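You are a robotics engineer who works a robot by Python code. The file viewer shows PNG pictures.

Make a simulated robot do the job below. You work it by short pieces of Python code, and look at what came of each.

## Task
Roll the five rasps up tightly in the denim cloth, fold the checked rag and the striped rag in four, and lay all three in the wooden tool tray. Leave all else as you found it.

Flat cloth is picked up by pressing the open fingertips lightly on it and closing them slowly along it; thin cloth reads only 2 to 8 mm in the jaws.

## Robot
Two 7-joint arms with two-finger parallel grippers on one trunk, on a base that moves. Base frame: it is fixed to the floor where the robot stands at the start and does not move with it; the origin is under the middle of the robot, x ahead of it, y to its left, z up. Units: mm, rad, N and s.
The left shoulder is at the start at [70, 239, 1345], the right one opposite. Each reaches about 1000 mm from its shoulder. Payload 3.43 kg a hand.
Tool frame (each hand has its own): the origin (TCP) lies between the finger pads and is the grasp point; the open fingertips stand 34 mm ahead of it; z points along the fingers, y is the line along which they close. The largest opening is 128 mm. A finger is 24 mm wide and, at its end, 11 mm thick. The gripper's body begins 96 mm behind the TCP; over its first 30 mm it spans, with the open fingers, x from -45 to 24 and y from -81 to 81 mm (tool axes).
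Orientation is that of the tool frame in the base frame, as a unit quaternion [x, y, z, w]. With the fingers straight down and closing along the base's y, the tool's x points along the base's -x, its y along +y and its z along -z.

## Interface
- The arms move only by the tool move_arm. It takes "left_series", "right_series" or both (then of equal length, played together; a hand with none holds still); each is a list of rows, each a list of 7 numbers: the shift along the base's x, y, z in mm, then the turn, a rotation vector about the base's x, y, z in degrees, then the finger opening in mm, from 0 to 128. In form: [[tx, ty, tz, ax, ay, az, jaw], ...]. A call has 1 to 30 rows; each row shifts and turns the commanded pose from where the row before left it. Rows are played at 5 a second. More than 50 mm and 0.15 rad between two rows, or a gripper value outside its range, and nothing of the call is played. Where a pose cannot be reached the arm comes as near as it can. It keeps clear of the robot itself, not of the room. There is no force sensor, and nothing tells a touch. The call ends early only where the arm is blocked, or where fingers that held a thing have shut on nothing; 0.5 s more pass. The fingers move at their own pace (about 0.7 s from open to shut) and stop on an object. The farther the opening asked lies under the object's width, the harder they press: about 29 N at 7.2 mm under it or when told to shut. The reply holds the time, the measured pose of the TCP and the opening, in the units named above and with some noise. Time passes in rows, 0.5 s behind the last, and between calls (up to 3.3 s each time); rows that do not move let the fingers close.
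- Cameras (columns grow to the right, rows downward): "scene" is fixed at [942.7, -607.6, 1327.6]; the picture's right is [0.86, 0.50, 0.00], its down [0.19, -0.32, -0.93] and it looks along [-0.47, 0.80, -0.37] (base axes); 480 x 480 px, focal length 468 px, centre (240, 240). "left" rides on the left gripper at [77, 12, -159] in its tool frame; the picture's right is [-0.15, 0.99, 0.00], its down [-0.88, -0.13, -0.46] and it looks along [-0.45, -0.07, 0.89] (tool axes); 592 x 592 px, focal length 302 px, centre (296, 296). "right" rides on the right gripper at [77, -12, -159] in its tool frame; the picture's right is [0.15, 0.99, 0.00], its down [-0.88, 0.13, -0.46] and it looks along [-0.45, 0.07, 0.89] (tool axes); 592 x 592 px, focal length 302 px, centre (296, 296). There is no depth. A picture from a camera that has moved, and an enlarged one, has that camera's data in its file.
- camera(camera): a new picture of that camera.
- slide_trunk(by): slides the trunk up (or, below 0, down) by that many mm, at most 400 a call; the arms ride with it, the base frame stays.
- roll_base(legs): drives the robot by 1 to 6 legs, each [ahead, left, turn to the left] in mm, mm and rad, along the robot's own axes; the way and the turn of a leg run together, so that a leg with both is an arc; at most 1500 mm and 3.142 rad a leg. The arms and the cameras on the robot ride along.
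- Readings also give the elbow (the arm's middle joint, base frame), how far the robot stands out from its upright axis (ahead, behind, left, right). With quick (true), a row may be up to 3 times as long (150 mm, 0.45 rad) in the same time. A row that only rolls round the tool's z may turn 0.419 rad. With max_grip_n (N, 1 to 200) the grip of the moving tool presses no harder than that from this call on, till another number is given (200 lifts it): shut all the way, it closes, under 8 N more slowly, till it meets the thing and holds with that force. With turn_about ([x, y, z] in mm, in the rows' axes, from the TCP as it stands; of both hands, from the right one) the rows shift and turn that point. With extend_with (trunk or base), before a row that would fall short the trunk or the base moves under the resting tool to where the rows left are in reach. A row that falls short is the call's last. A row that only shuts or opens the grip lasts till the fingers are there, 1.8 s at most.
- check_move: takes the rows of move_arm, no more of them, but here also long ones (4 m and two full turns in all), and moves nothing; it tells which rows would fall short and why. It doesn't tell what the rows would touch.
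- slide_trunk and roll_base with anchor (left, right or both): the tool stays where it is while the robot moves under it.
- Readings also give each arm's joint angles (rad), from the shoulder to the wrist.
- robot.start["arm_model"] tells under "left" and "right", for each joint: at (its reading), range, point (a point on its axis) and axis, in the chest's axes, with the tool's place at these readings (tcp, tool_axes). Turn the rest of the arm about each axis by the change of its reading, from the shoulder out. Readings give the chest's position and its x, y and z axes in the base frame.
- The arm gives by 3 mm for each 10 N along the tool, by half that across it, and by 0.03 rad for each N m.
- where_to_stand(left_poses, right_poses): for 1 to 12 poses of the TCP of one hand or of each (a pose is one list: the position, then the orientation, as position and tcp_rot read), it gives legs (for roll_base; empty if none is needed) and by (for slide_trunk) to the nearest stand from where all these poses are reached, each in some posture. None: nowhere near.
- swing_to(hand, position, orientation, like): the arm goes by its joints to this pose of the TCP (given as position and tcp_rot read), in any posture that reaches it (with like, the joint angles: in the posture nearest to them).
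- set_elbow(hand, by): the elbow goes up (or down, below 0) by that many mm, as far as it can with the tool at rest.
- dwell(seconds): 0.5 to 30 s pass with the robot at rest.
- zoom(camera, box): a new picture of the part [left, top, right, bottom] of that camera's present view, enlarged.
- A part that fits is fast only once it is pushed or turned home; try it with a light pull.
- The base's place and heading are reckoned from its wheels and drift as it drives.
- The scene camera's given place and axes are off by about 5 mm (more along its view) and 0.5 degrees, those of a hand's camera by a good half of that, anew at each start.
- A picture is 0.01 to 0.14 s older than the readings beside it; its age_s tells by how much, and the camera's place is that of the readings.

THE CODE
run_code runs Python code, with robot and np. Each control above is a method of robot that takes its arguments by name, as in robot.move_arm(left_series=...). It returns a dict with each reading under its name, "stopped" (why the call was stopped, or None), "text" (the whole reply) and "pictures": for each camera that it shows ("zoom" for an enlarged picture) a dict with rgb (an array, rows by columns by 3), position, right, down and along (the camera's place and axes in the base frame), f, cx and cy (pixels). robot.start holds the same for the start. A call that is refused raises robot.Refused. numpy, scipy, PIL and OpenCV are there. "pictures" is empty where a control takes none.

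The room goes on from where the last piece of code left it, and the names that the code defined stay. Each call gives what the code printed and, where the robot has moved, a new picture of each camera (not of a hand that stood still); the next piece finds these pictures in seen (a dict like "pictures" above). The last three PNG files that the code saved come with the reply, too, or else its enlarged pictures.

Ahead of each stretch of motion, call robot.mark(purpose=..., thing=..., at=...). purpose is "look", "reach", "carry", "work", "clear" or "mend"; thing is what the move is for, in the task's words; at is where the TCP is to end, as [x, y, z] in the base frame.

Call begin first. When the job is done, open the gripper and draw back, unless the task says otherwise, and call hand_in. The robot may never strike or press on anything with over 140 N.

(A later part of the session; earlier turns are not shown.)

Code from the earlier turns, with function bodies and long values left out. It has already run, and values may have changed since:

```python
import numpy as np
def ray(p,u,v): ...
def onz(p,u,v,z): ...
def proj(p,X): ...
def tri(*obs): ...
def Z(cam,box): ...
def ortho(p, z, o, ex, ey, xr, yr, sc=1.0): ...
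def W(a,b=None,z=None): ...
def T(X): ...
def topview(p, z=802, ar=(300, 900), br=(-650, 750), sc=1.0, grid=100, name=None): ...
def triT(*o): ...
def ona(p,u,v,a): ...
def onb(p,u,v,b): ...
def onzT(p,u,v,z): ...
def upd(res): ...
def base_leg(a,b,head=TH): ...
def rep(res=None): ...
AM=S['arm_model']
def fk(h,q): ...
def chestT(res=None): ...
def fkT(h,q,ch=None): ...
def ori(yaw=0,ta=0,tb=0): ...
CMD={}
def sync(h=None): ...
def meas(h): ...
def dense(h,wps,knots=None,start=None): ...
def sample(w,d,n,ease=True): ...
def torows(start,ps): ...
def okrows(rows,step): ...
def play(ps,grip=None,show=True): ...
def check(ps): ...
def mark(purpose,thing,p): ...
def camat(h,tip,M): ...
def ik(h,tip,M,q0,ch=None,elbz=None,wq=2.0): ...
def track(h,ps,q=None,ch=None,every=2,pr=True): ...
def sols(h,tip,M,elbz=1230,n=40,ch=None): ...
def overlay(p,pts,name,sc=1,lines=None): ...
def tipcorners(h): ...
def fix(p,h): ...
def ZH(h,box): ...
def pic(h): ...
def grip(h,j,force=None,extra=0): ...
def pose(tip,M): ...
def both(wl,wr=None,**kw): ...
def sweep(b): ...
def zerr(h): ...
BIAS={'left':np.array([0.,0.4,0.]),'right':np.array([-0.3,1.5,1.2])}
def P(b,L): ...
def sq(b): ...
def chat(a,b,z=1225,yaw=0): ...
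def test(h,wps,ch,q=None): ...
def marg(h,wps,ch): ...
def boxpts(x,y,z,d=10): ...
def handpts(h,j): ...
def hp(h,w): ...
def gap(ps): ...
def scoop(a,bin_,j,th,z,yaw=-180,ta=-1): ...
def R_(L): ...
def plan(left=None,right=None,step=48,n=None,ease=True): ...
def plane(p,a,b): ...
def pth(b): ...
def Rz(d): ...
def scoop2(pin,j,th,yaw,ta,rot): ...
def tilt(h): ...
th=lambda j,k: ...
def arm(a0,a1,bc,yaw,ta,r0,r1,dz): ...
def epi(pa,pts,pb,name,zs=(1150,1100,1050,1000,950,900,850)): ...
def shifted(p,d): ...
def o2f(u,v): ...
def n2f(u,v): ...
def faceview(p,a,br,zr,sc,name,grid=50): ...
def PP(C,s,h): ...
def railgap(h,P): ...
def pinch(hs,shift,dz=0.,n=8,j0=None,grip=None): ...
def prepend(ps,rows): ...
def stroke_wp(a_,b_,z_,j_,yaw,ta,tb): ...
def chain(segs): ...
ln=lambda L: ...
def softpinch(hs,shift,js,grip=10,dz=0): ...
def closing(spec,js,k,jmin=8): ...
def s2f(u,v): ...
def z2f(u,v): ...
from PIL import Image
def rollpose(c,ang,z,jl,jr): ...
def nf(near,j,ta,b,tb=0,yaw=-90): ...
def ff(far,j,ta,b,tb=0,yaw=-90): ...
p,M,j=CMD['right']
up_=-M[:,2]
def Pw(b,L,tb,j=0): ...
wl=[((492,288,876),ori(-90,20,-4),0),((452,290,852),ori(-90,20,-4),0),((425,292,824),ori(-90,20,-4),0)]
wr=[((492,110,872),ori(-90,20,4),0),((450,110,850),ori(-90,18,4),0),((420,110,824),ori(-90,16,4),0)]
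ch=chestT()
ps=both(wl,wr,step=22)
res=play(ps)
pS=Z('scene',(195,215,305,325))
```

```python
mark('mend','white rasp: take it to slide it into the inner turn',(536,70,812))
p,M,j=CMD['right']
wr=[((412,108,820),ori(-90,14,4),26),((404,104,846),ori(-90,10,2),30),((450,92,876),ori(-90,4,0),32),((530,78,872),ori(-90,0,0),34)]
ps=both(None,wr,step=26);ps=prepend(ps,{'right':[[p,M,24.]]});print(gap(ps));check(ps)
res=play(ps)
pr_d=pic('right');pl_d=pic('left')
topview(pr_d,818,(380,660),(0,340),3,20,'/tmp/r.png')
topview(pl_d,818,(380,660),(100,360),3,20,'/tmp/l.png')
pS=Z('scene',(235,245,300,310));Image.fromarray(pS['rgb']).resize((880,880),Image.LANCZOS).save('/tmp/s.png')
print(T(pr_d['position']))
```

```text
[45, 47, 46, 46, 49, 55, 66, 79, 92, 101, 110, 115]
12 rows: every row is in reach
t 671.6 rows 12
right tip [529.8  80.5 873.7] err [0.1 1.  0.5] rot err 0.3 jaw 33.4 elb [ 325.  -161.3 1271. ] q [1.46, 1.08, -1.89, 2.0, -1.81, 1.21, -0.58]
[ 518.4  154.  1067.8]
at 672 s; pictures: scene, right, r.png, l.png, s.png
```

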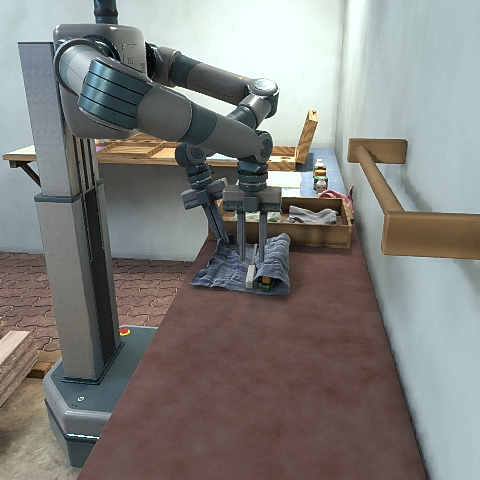

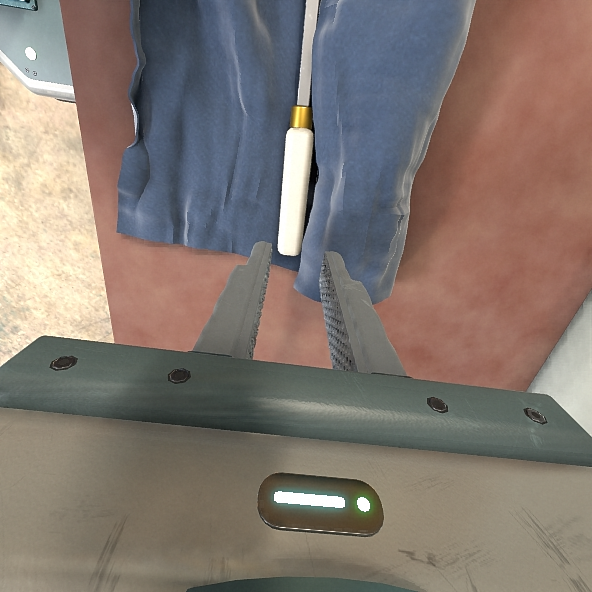

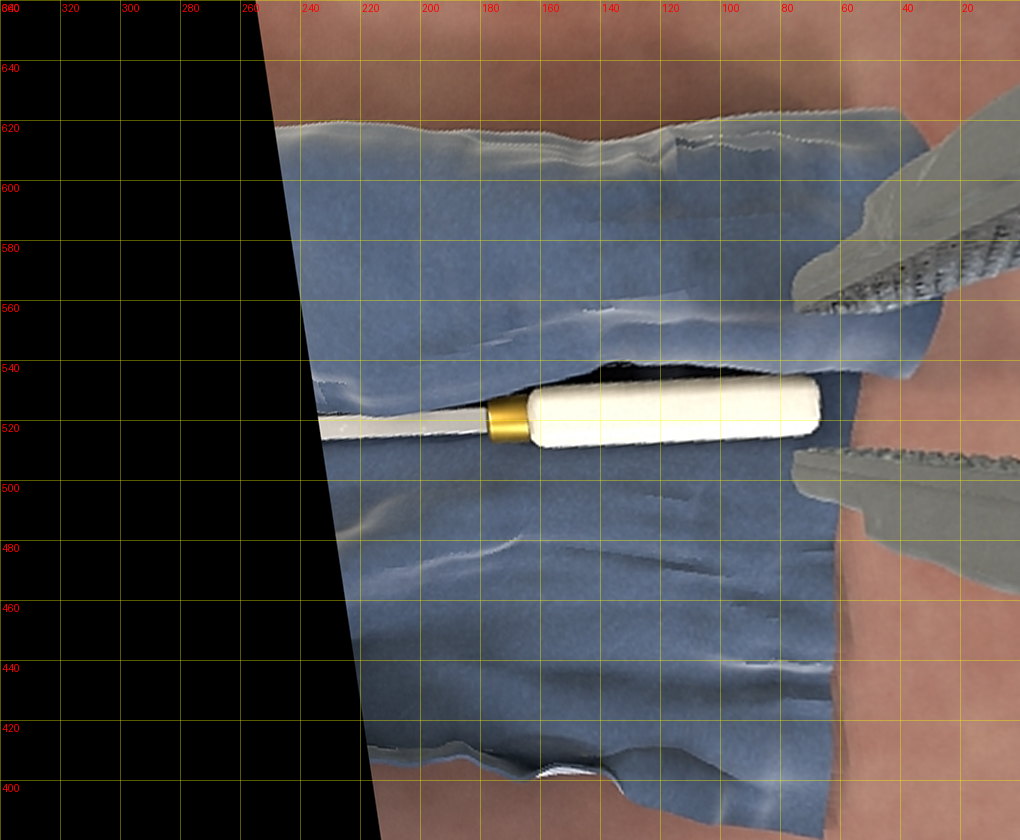

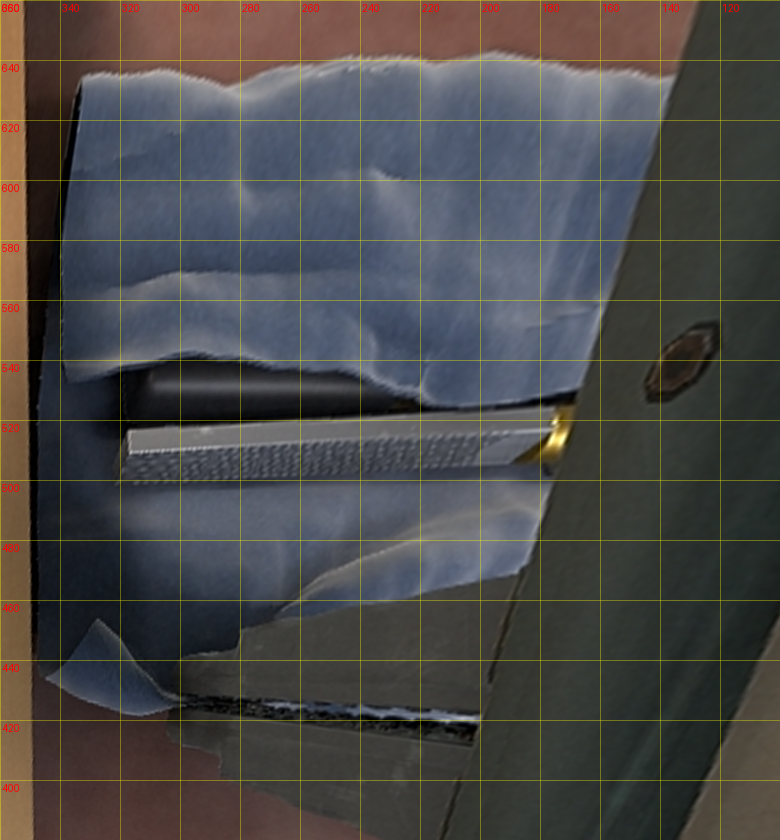

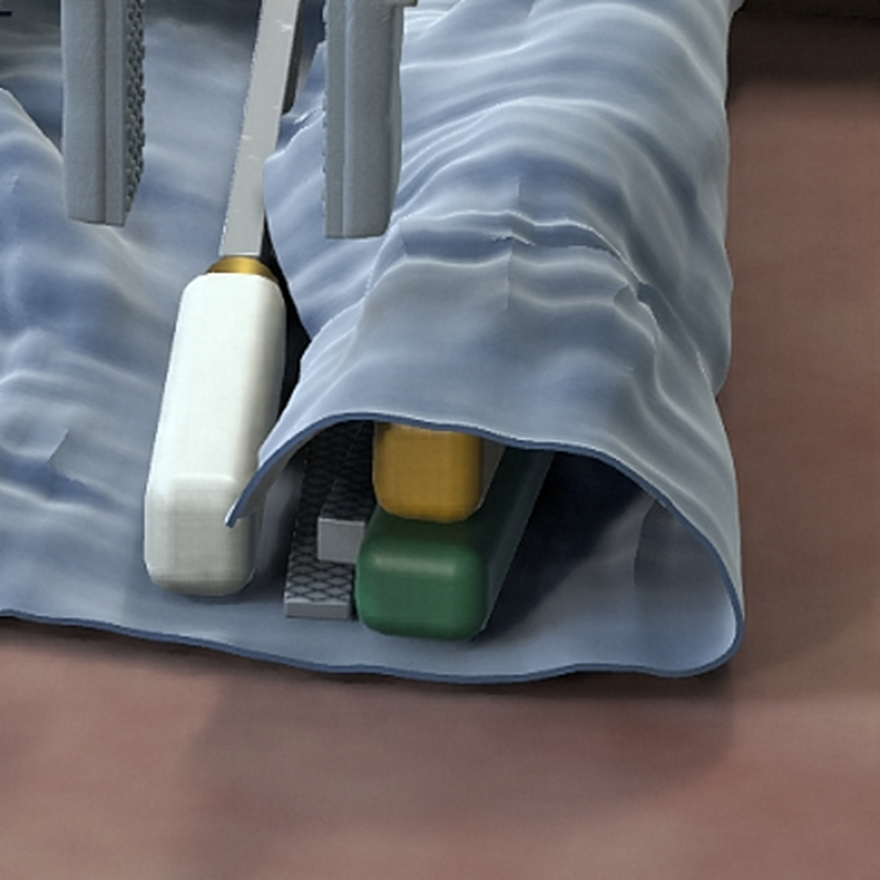

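```python
Mw=ori(-87.5,0,0)
print(Mw[:,0])
wr=[((521,82,846),Mw,30),((520.5,82,826),Mw,30),((519.5,82,815),Mw,30),((513,82,813),Mw,30),((512,82,807),Mw,30)]
ps=both(None,wr,step=12)
res=play(ps,show=False)
zR=ZH('right',(200,130,400,330));Image.fromarray(zR['rgb']).resize((840,840),Image.LANCZOS).save('/tmp/r.png')
pS=Z('scene',(235,245,300,310));Image.fromarray(pS['rgb']).resize((880,880),Image.LANCZOS).save('/tmp/s.png')
print(meas('right')[0],CMD['right'][0])
```

```text
[-0.  1.  0.]
[512.6  84.2 808.5] [511.7  83.5 808.2]
at 674 s; pictures: scene, right, r.png, s.png
```

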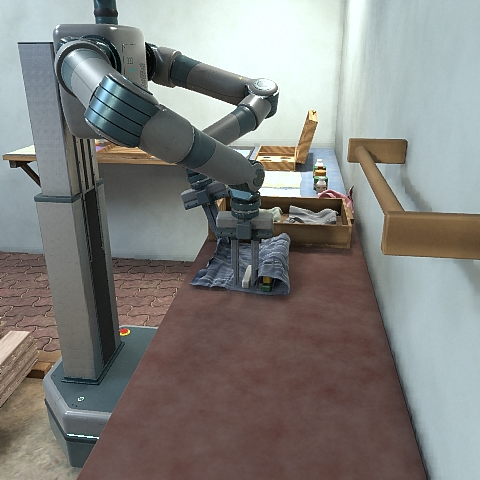

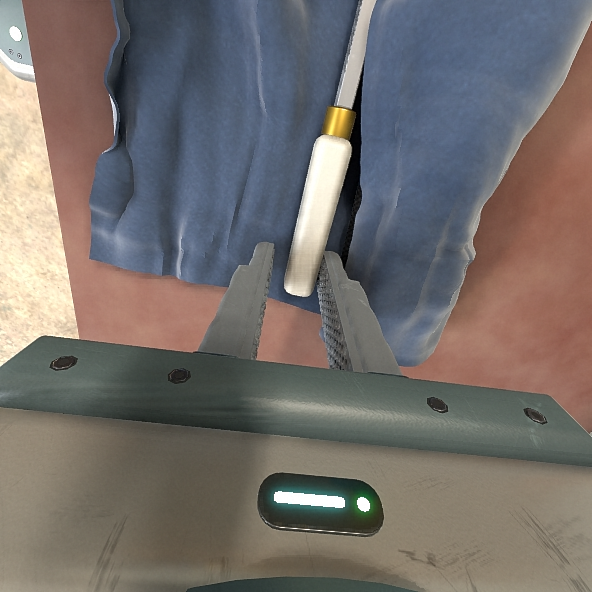

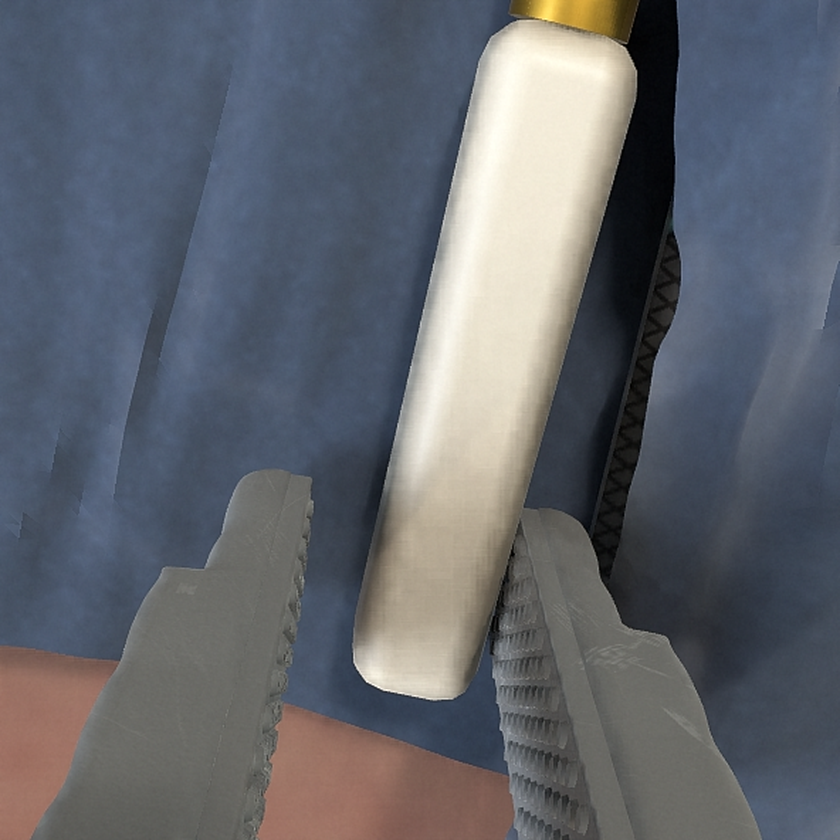

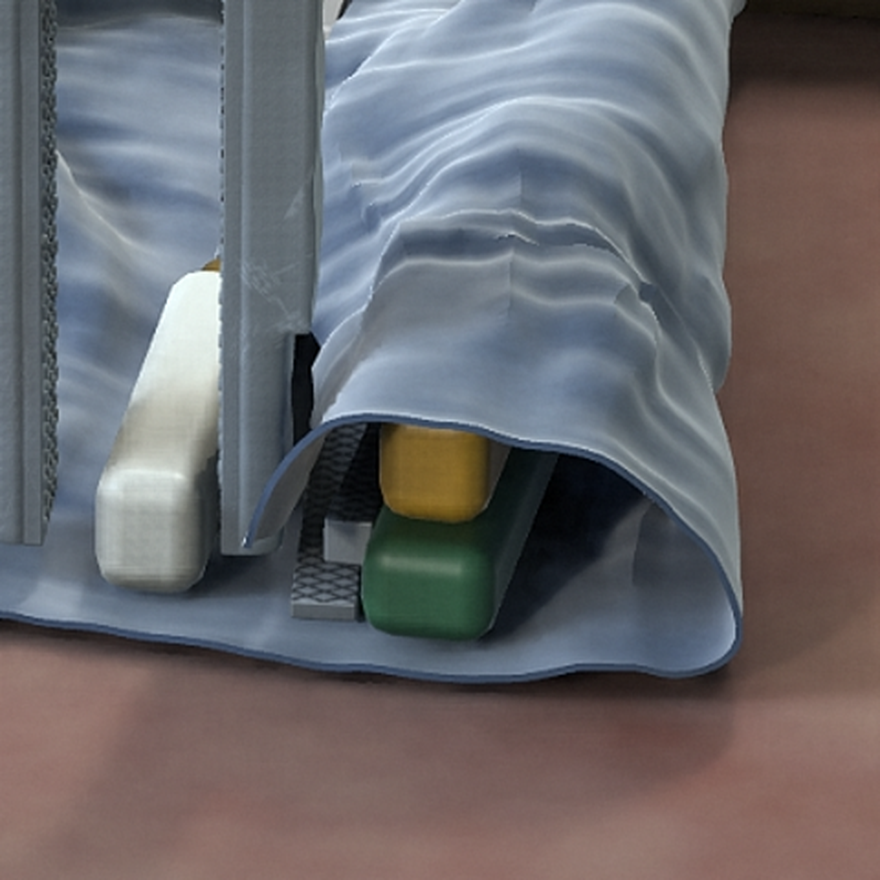

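```python
Mw=ori(-89.5,0,0);B_=BIAS['right']
res=play({'right':[[np.array([515.,82,807])+B_,Mw,23.],[np.array([516.5,82,807])+B_,Mw,14.],[np.array([516.5,82,807])+B_,Mw,0.],[np.array([516.5,82,807])+B_,Mw,0.]]})
mark('mend','white rasp: slide it into the inner turn',(598,12,812))
Mi=ori(-88.3,0,0)
wr=[((512,76,830),Mw,0),((514,30,868),Mw,0),((560,-130,880),Mi,0),((602,-226,850),Mi,0),((604,-226,818),Mi,0)]
ps=both(None,wr,step=36);print(min(railgap('right',ps['right'])));check(ps)
if res['right_gripper_width']>12 and min(railgap('right',ps['right']))>10: res=play(ps)
pr_e=pic('right')
topview(pr_e,824,(520,680),(-260,100),3,20,'/tmp/r.png')
pS=Z('scene',(235,250,335,400));Image.fromarray(pS['rgb']).resize((960,960),Image.LANCZOS).save('/tmp/s.png');print(pS['rgb'].shape)
print(T(pr_e['position']))
```

```text
t 675.2 rows 4
right tip [516.9  84.1 808.3] err [0.7 0.6 0.1] rot err 0.3 jaw 19.4 elb [ 334.6 -151.2 1243. ] q [1.35, 1.04, -1.94, 1.95, -1.91, 1.1, -0.56]
71
16 rows: every row is in reach
t 679.6 rows 16
right tip [ 604.2 -223.8  819.3] err [0.5 0.7 0.1] rot err 0.2 jaw 19.4 elb [ 302.9 -172.7 1249. ] q [1.34, 1.13, -1.87, 1.09, -1.42, 1.07, -1.65]
(480, 480, 3)
[ 590.7 -150.  1013.1]
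at 680 s; pictures: scene, right, r.png, s.png
```

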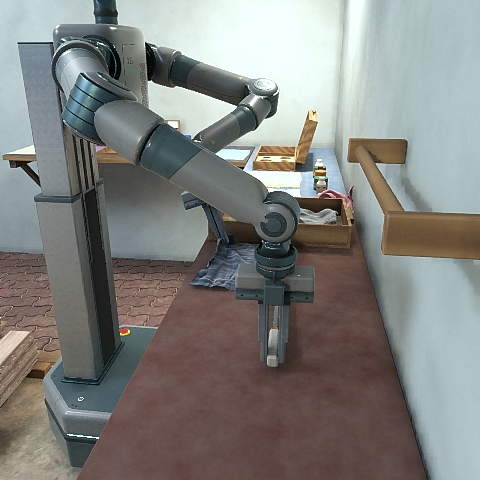

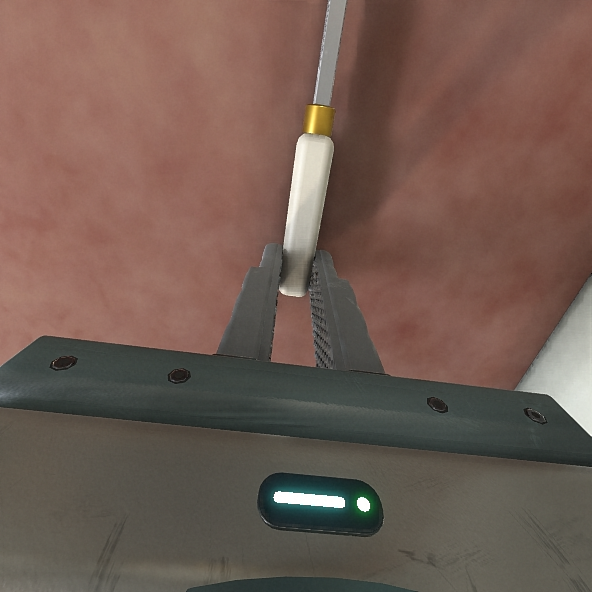

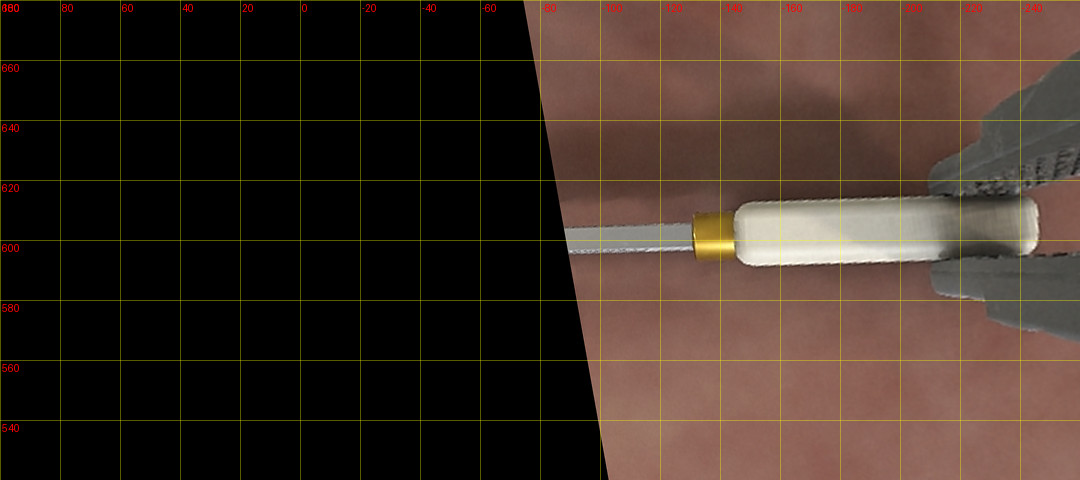

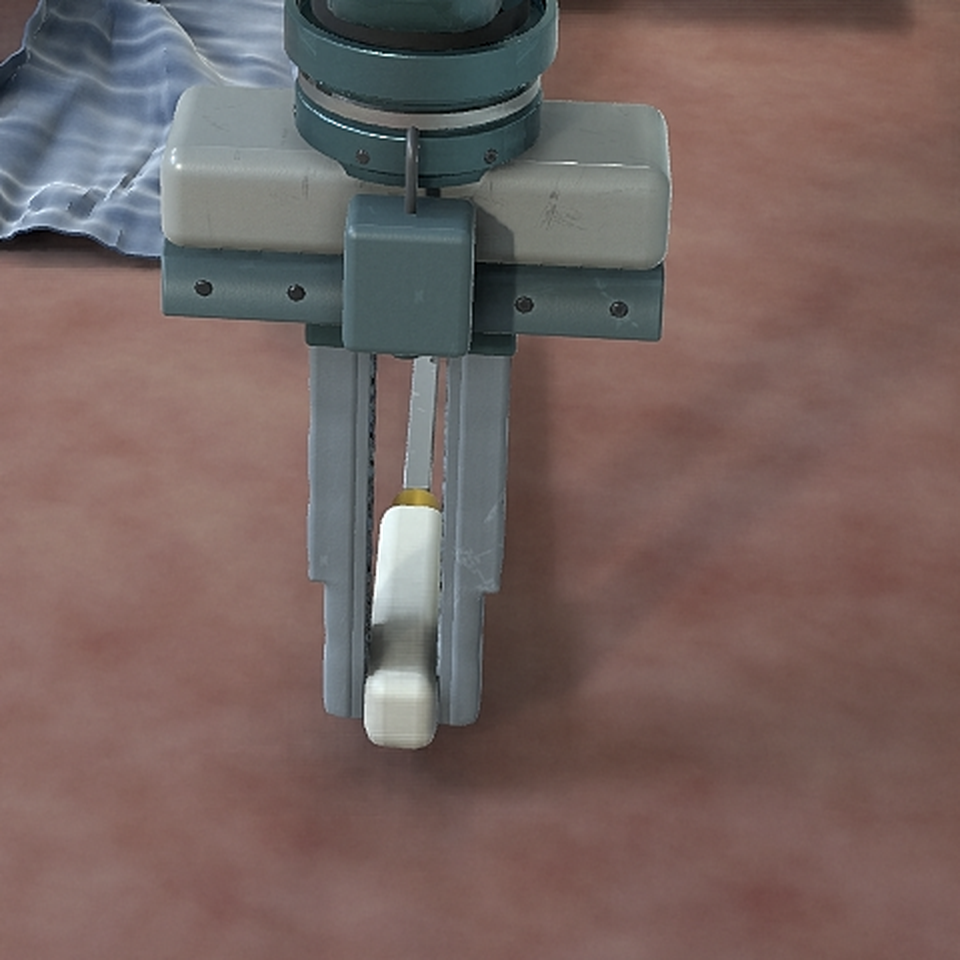

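```python
wr=[((601.5,-150,816),Mi,0),((599,-70,815),Mi,0)]
res=play(both(None,wr,step=20))
zR=ZH('right',(170,0,490,320));Image.fromarray(zR['rgb']).resize((800,800),Image.LANCZOS).save('/tmp/r.png')
pS=Z('scene',(235,245,315,325));Image.fromarray(pS['rgb']).resize((880,880),Image.LANCZOS).save('/tmp/s.png')
```

```text
t 682.0 rows 10
right tip [599.8 -67.2 816.9] err [1.1 1.3 0.7] rot err 0.3 jaw 19.4 elb [ 317.1 -164.5 1256. ] q [1.39, 1.1, -1.91, 1.51, -1.63, 1.06, -1.15]
at 682 s; pictures: scene, right, r.png, s.png
```

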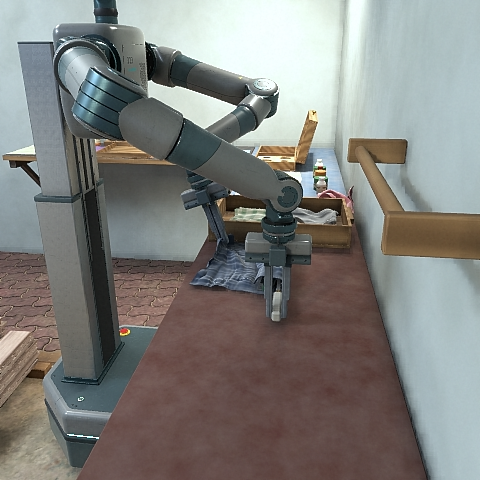

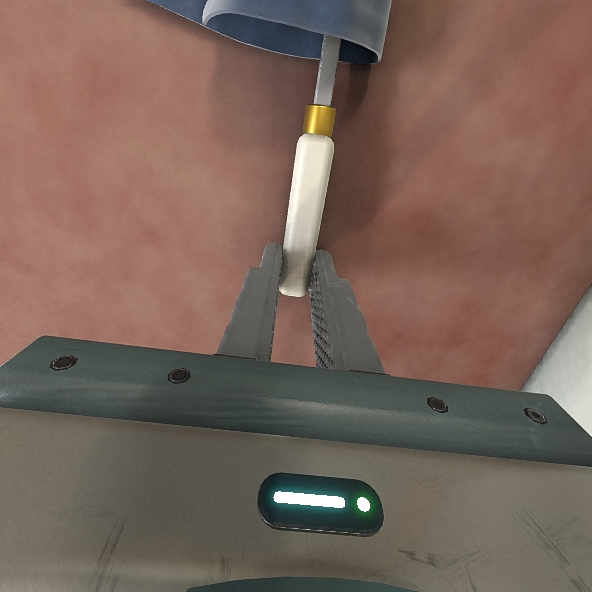

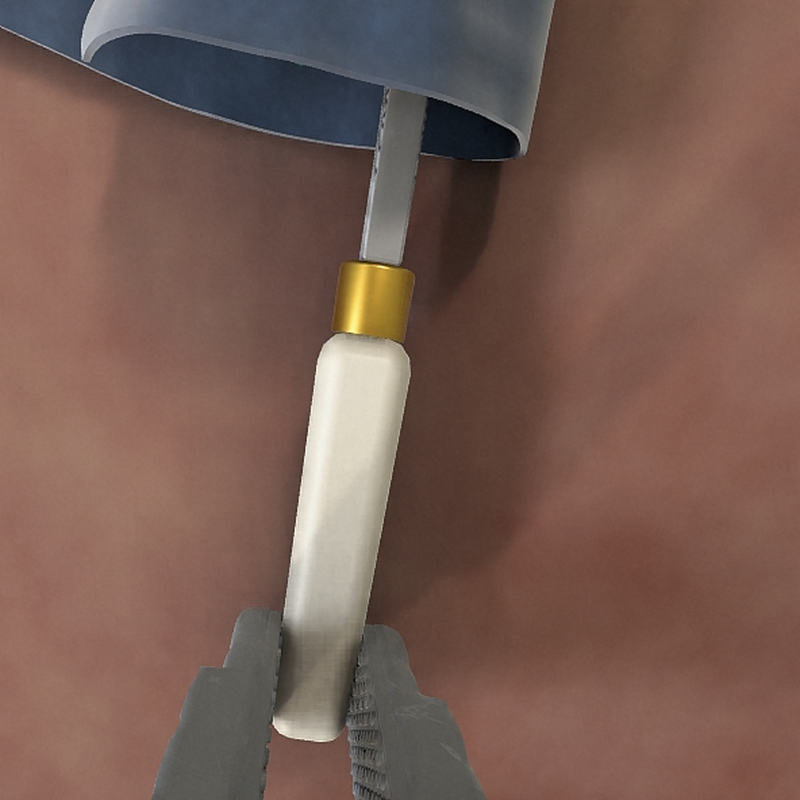

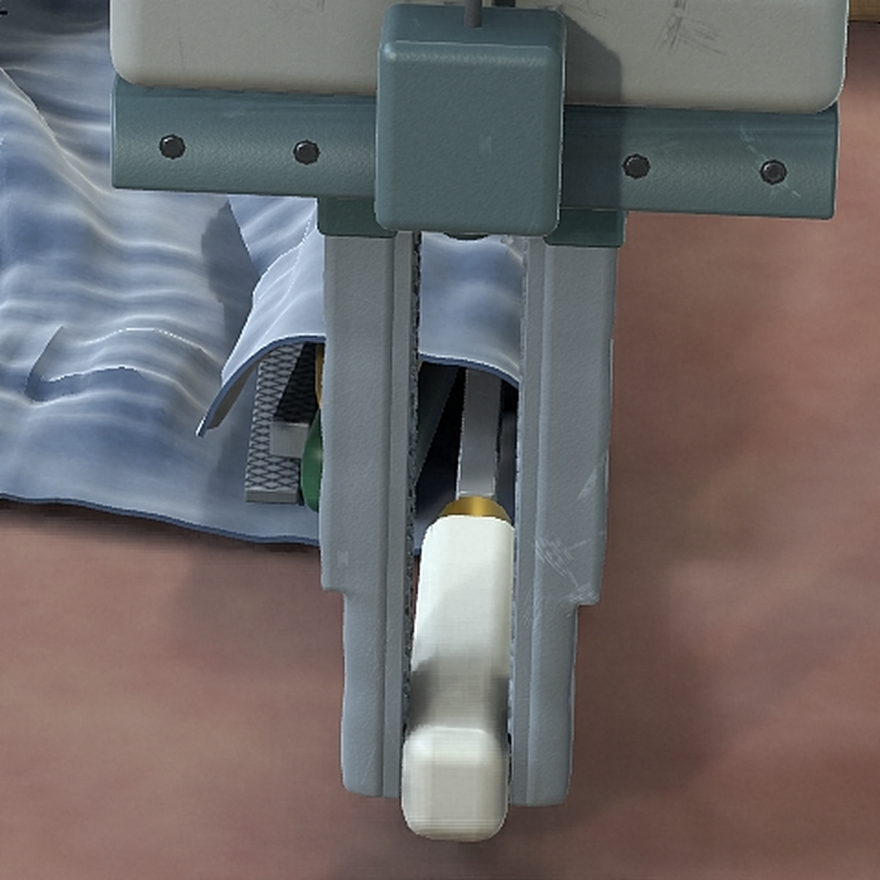

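```python
wr=[((596.5,-20,812),Mi,0),((595,16,810),Mi,0),((595,17,807.5),Mi,0)]
res=play(both(None,wr,step=18),show=False)
p,M,j=CMD['right']
M42=ori(-88.3,0,42)
wr=[((595.5,-8,812),ori(-88.3,0,12),28),((596,-26,815),ori(-88.3,0,32),18),((596,-26,814),M42,0)]
ps=prepend(both(None,wr,step=20),{'right':[[p,M,28.]]})
for r_ in ps['right'][1:3]: r_[2]=28.
print(min(railgap('right',ps['right'])),[round(r_[2]) for r_ in ps['right']]);check(ps)
res=play(ps)
zR=ZH('right',(170,40,450,320));Image.fromarray(zR['rgb']).resize((800,800),Image.LANCZOS).save('/tmp/r.png')
pr_f=pic('right');topview(pr_f,824,(520,680),(-60,160),4,20,'/tmp/f.png');print(T(pr_f['position']))
```

```text
65 [28, 28, 28, 26, 21, 16, 5, 0]
8 rows: every row is in reach
t 686.7 rows 8
right tip [596.2 -23.  816.1] err [0.5 1.5 0.9] rot err 0.4 jaw 0.0 elb [ 302.4 -158.4 1190. ] q [1.05, 1.07, -1.59, 1.03, -0.74, 1.2, -2.01]
[ 582.1  -98.9 1009.1]
at 687 s; pictures: scene, right, r.png, f.png
```

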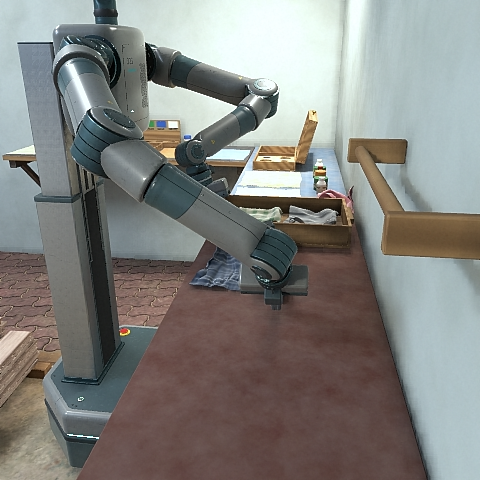

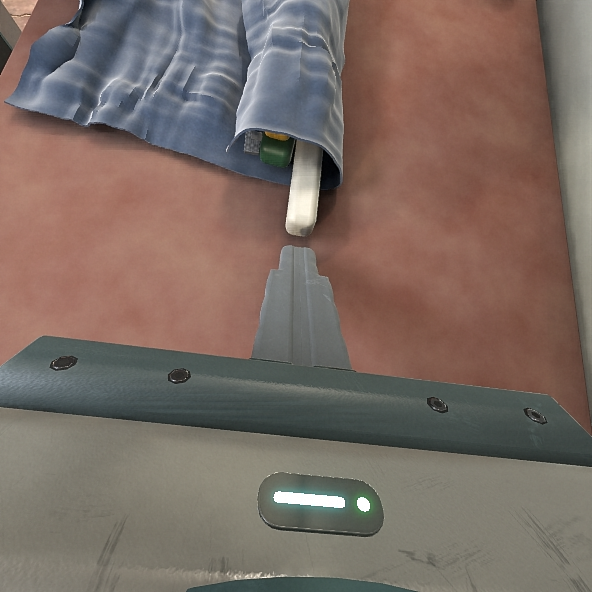

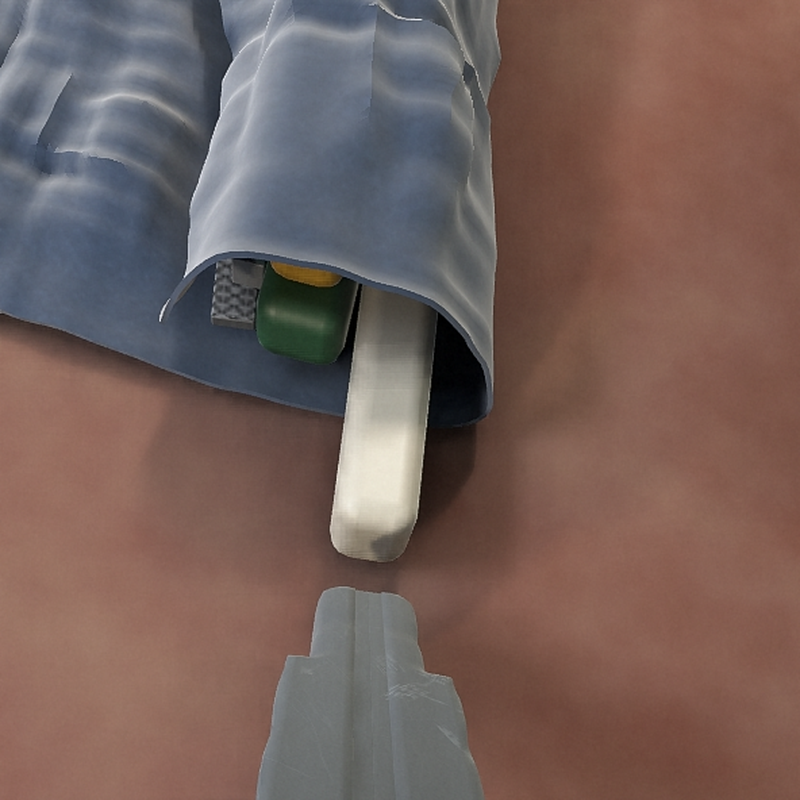

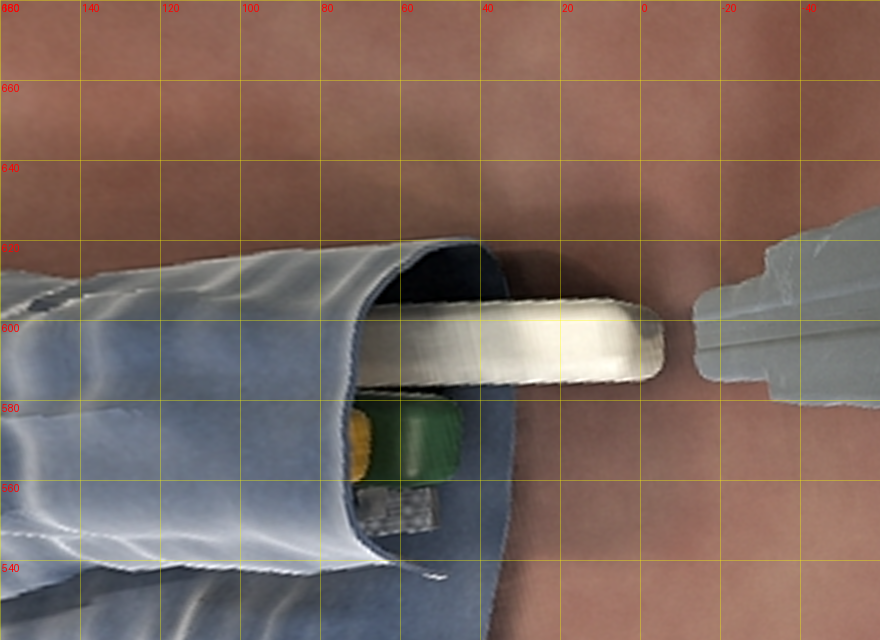

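```python
res=play(both(None,[((594.5,20,812.5),M42,0),((593.5,50,812.5),M42,0)],step=12),show=False)
zR=ZH('right',(170,60,450,340));Image.fromarray(zR['rgb']).resize((800,800),Image.LANCZOS).save('/tmp/r.png')
print(meas('right')[0])
```

```text
[593.9  52.6 814.4]
at 689 s; pictures: scene, right, r.png
```

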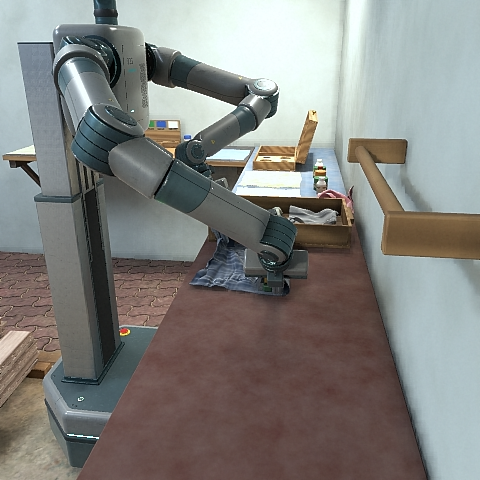

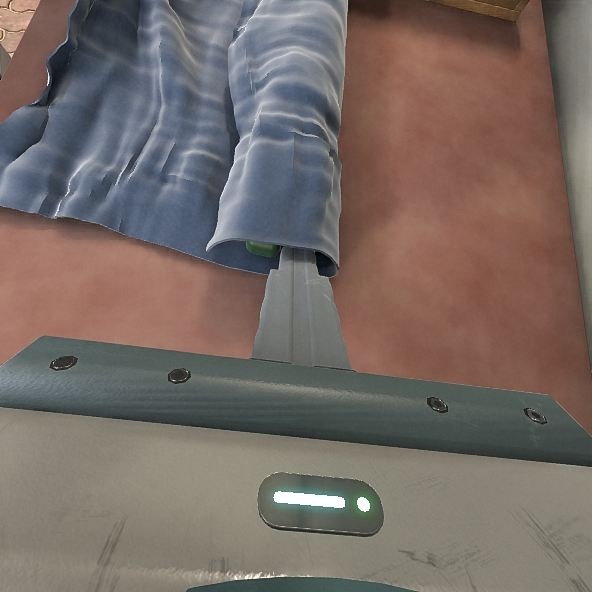

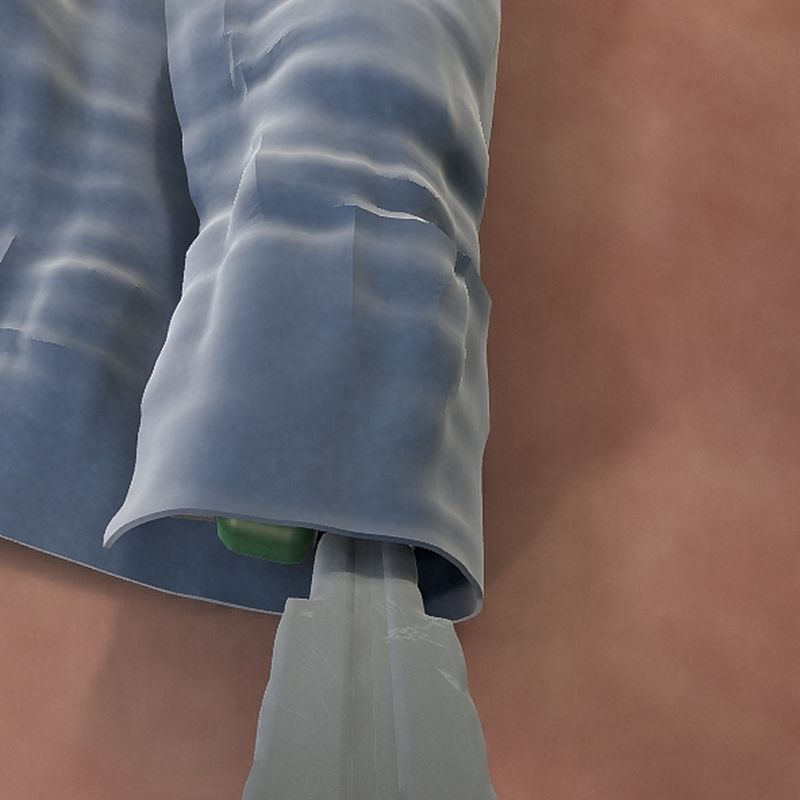

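```python
mark('mend','denim cloth: draw the inner turn tight',(585,250,850))
wr=[((594,26,822),M42,0),((594,14,860),ori(-89,0,30),6),((590,90,895),ori(-90,0,10),20),((582,236,884),ori(-90,0,0),30)]
ps=both(None,wr,step=34);print(gap(ps));check(ps)
res=play(ps)
pr_g=pic('right');pl_g=pic('left')
A=topview(pr_g,830,(480,660),(160,360),4,20);B=topview(pl_g,830,(480,660),(160,360),4,20)
im=Image.new('RGB',(A.size[0],A.size[1]*2));im.paste(A,(0,0));im.paste(B,(0,A.size[1]));im.save('/tmp/f.png')
print(T(pr_g['position']),T(pl_g['position']))
pS=Z('scene',(235,228,305,298));Image.fromarray(pS['rgb']).resize((910,910),Image.LANCZOS).save('/tmp/s.png')
```

```text
[274, 286, 291, 288, 263, 228, 193, 166, 147, 131, 105, 90, 85]
13 rows: every row is in reach
t 692.1 rows 13
right tip [581.7 239.4 886.3] err [0.  1.9 1.1] rot err 0.2 jaw 28.9 elb [ 445.2  -46.7 1275. ] q [1.52, 0.7, -1.91, 1.89, -1.74, 1.24, -0.32]
[ 570.7  314.1 1080.1] [ 365.8  385.1 1004. ]
at 692 s; pictures: scene, right, f.png, s.png
```

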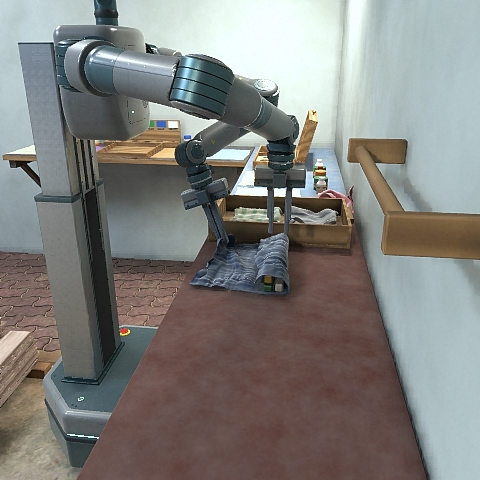

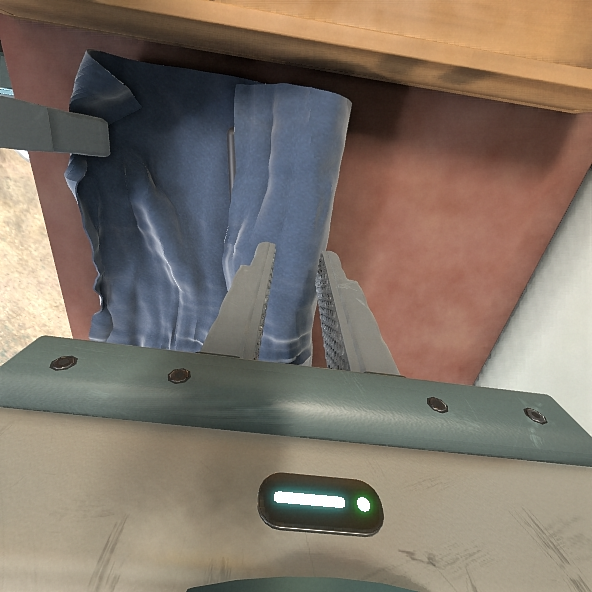

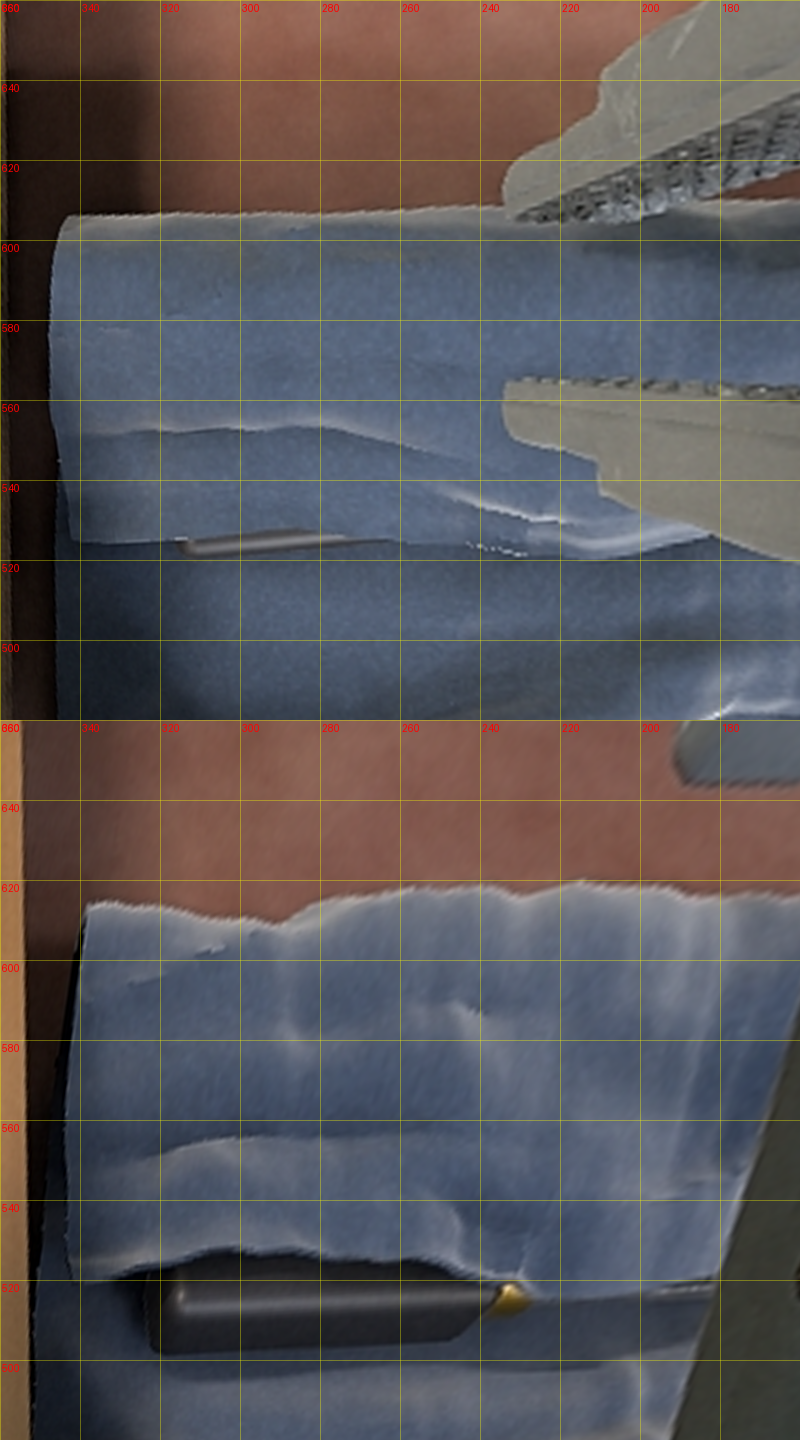

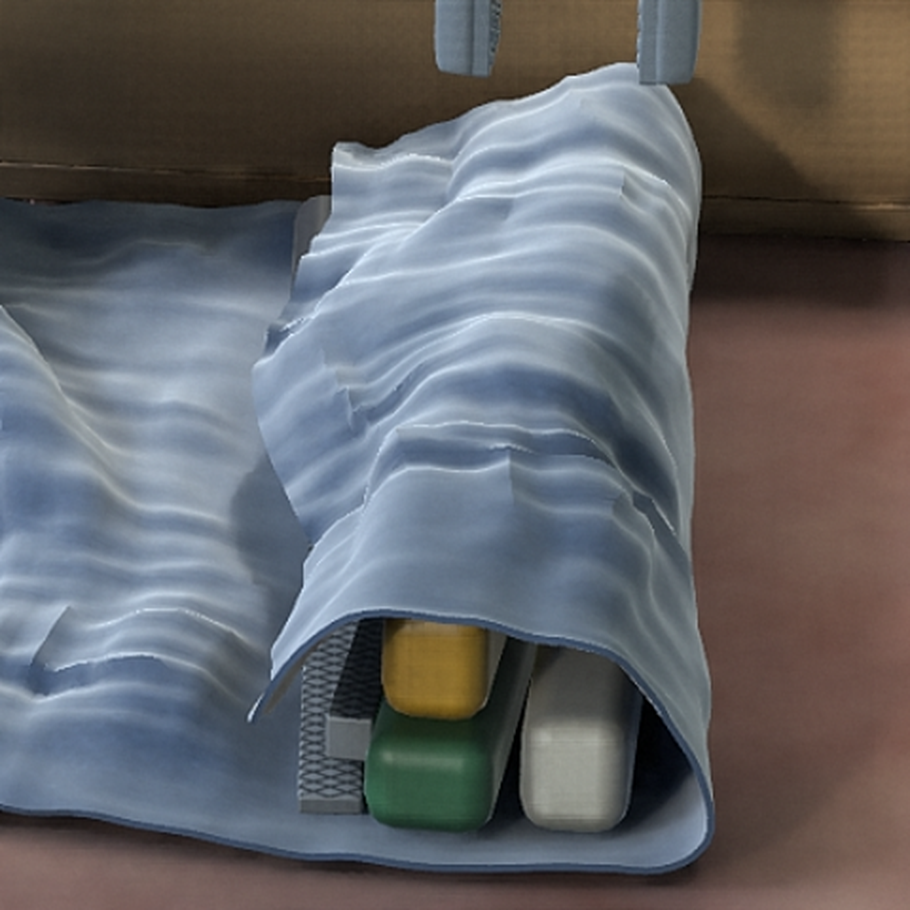

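```python
mark('mend','rasps: push them snug into the inner turn',(545,283,812))
p,M,j=CMD['left']
wl=[((412,293,818),ori(-90,18,-4),26),((402,293,822),ori(-90,18,-4),28),((400,292,852),ori(-90,22,-4),40),nf((450,856),64,36,286,-3),nf((500,824),76,45,283,-3),nf((514,813.5),76,45,283,-3)]
wr=[((578,170,892),ori(-90,4,1),40),((566,110,892),ori(-90,14,3),56),((556,100,884),ori(-90,26,3),66),nf((512,846),74,38,100,3),nf((522,822),76,45,100,3),nf((534,812.5),76,45,100,3)]
ps=both(wl,wr,step=30);ps=prepend(ps,{'left':[[p,M,24.]],'right':[list(CMD['right'])]});print(gap(ps));check(ps)
if min(gap(ps))>=24: res=play(ps)
pS=Z('scene',(205,215,305,315));Image.fromarray(pS['rgb']).resize((900,900),Image.LANCZOS).save('/tmp/s.png')
zL=ZH('left',(180,120,400,340));Image.fromarray(zL['rgb']).resize((840,840),Image.LANCZOS).save('/tmp/l.png')
```

```text
[85, 87, 94, 105, 117, 112, 112, 107, 99, 89, 79, 67, 47, 41, 38, 36, 36, 36]
18 rows: every row is in reach
t 700.3 rows 18
left tip [541.9 283.6 840. ] err [ 1.   0.2 -0.4] rot err 0.3 jaw 74.5 elb [ 482.   574.9 1169. ] q [1.27, -0.19, -2.11, 1.78, 0.48, -1.62, 0.68]
right tip [561.6 102.4 841. ] err [1.  0.9 0.4] rot err 0.2 jaw 76.0 elb [ 66.4 -33.1 945. ] q [-0.18, 0.58, -0.09, 2.24, -2.86, 1.18, -1.09]
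at 700 s; pictures: scene, right, left, s.png, l.png
```

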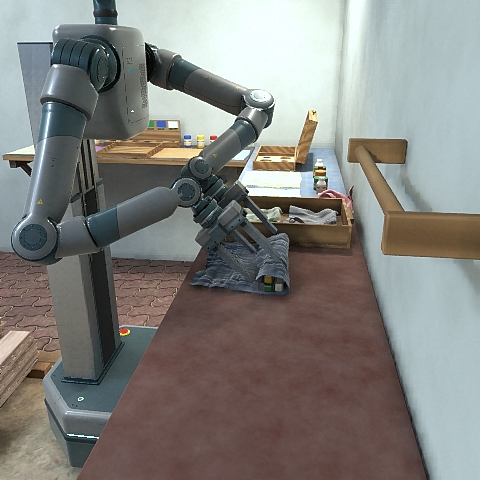

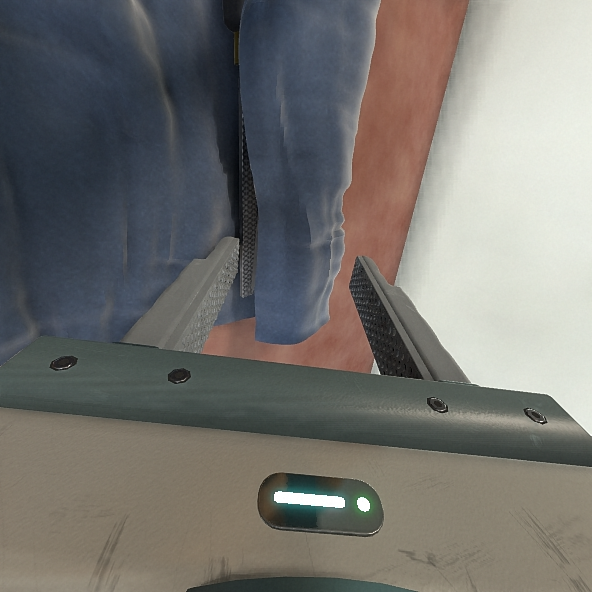

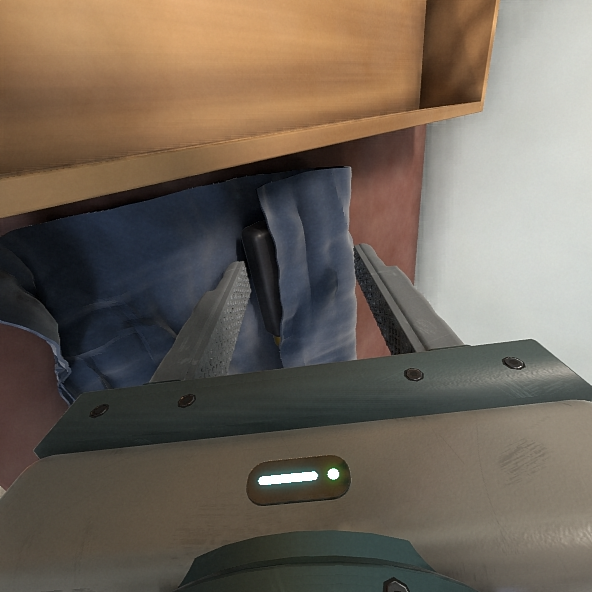

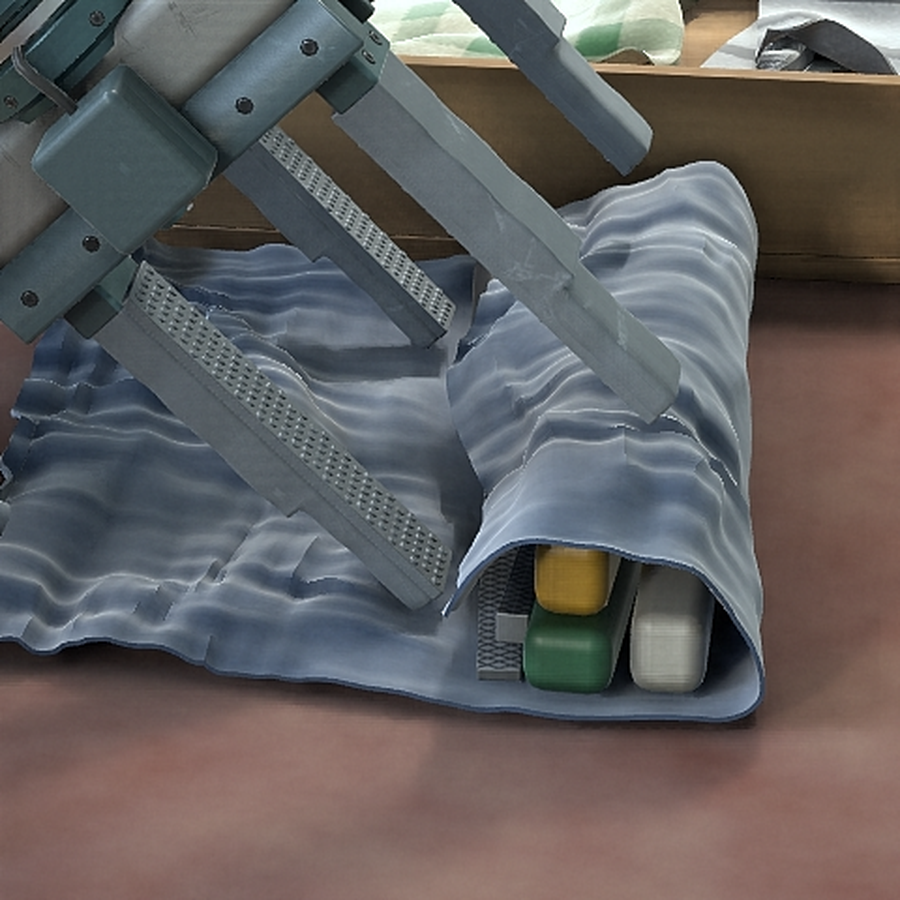

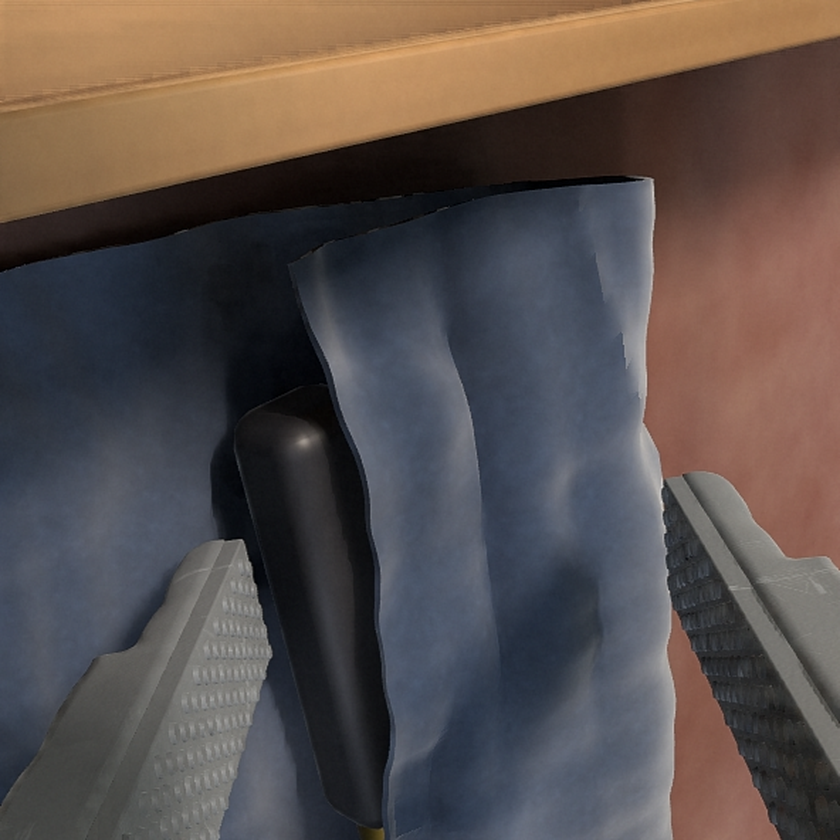

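```python
wl=[nf((542,813.5),76,45,283,-3)];wr=[nf((561,812),76,45,100,3)]
ps=both(wl,wr,step=6);check(ps)
res=play(ps)
pS=Z('scene',(230,228,305,303));Image.fromarray(pS['rgb']).resize((900,900),Image.LANCZOS).save('/tmp/s.png')
zL=ZH('left',(180,120,400,340));Image.fromarray(zL['rgb']).resize((840,840),Image.LANCZOS).save('/tmp/l.png')
```

```text
7 rows: every row is in reach
t 702.2 rows 7
left tip [569.2 283.3 839.9] err [ 0.3 -0.1 -0.5] rot err 0.4 jaw 74.5 elb [ 485.   582.3 1174. ] q [1.29, -0.17, -2.09, 1.73, 0.48, -1.56, 0.64]
right tip [587.7 103.  840.4] err [0.2 1.5 0.4] rot err 0.2 jaw 76.0 elb [ 93.5 -30.3 942. ] q [-0.1, 0.57, -0.12, 2.18, -2.84, 1.19, -1.1]
at 702 s; pictures: scene, right, left, s.png, l.png
```

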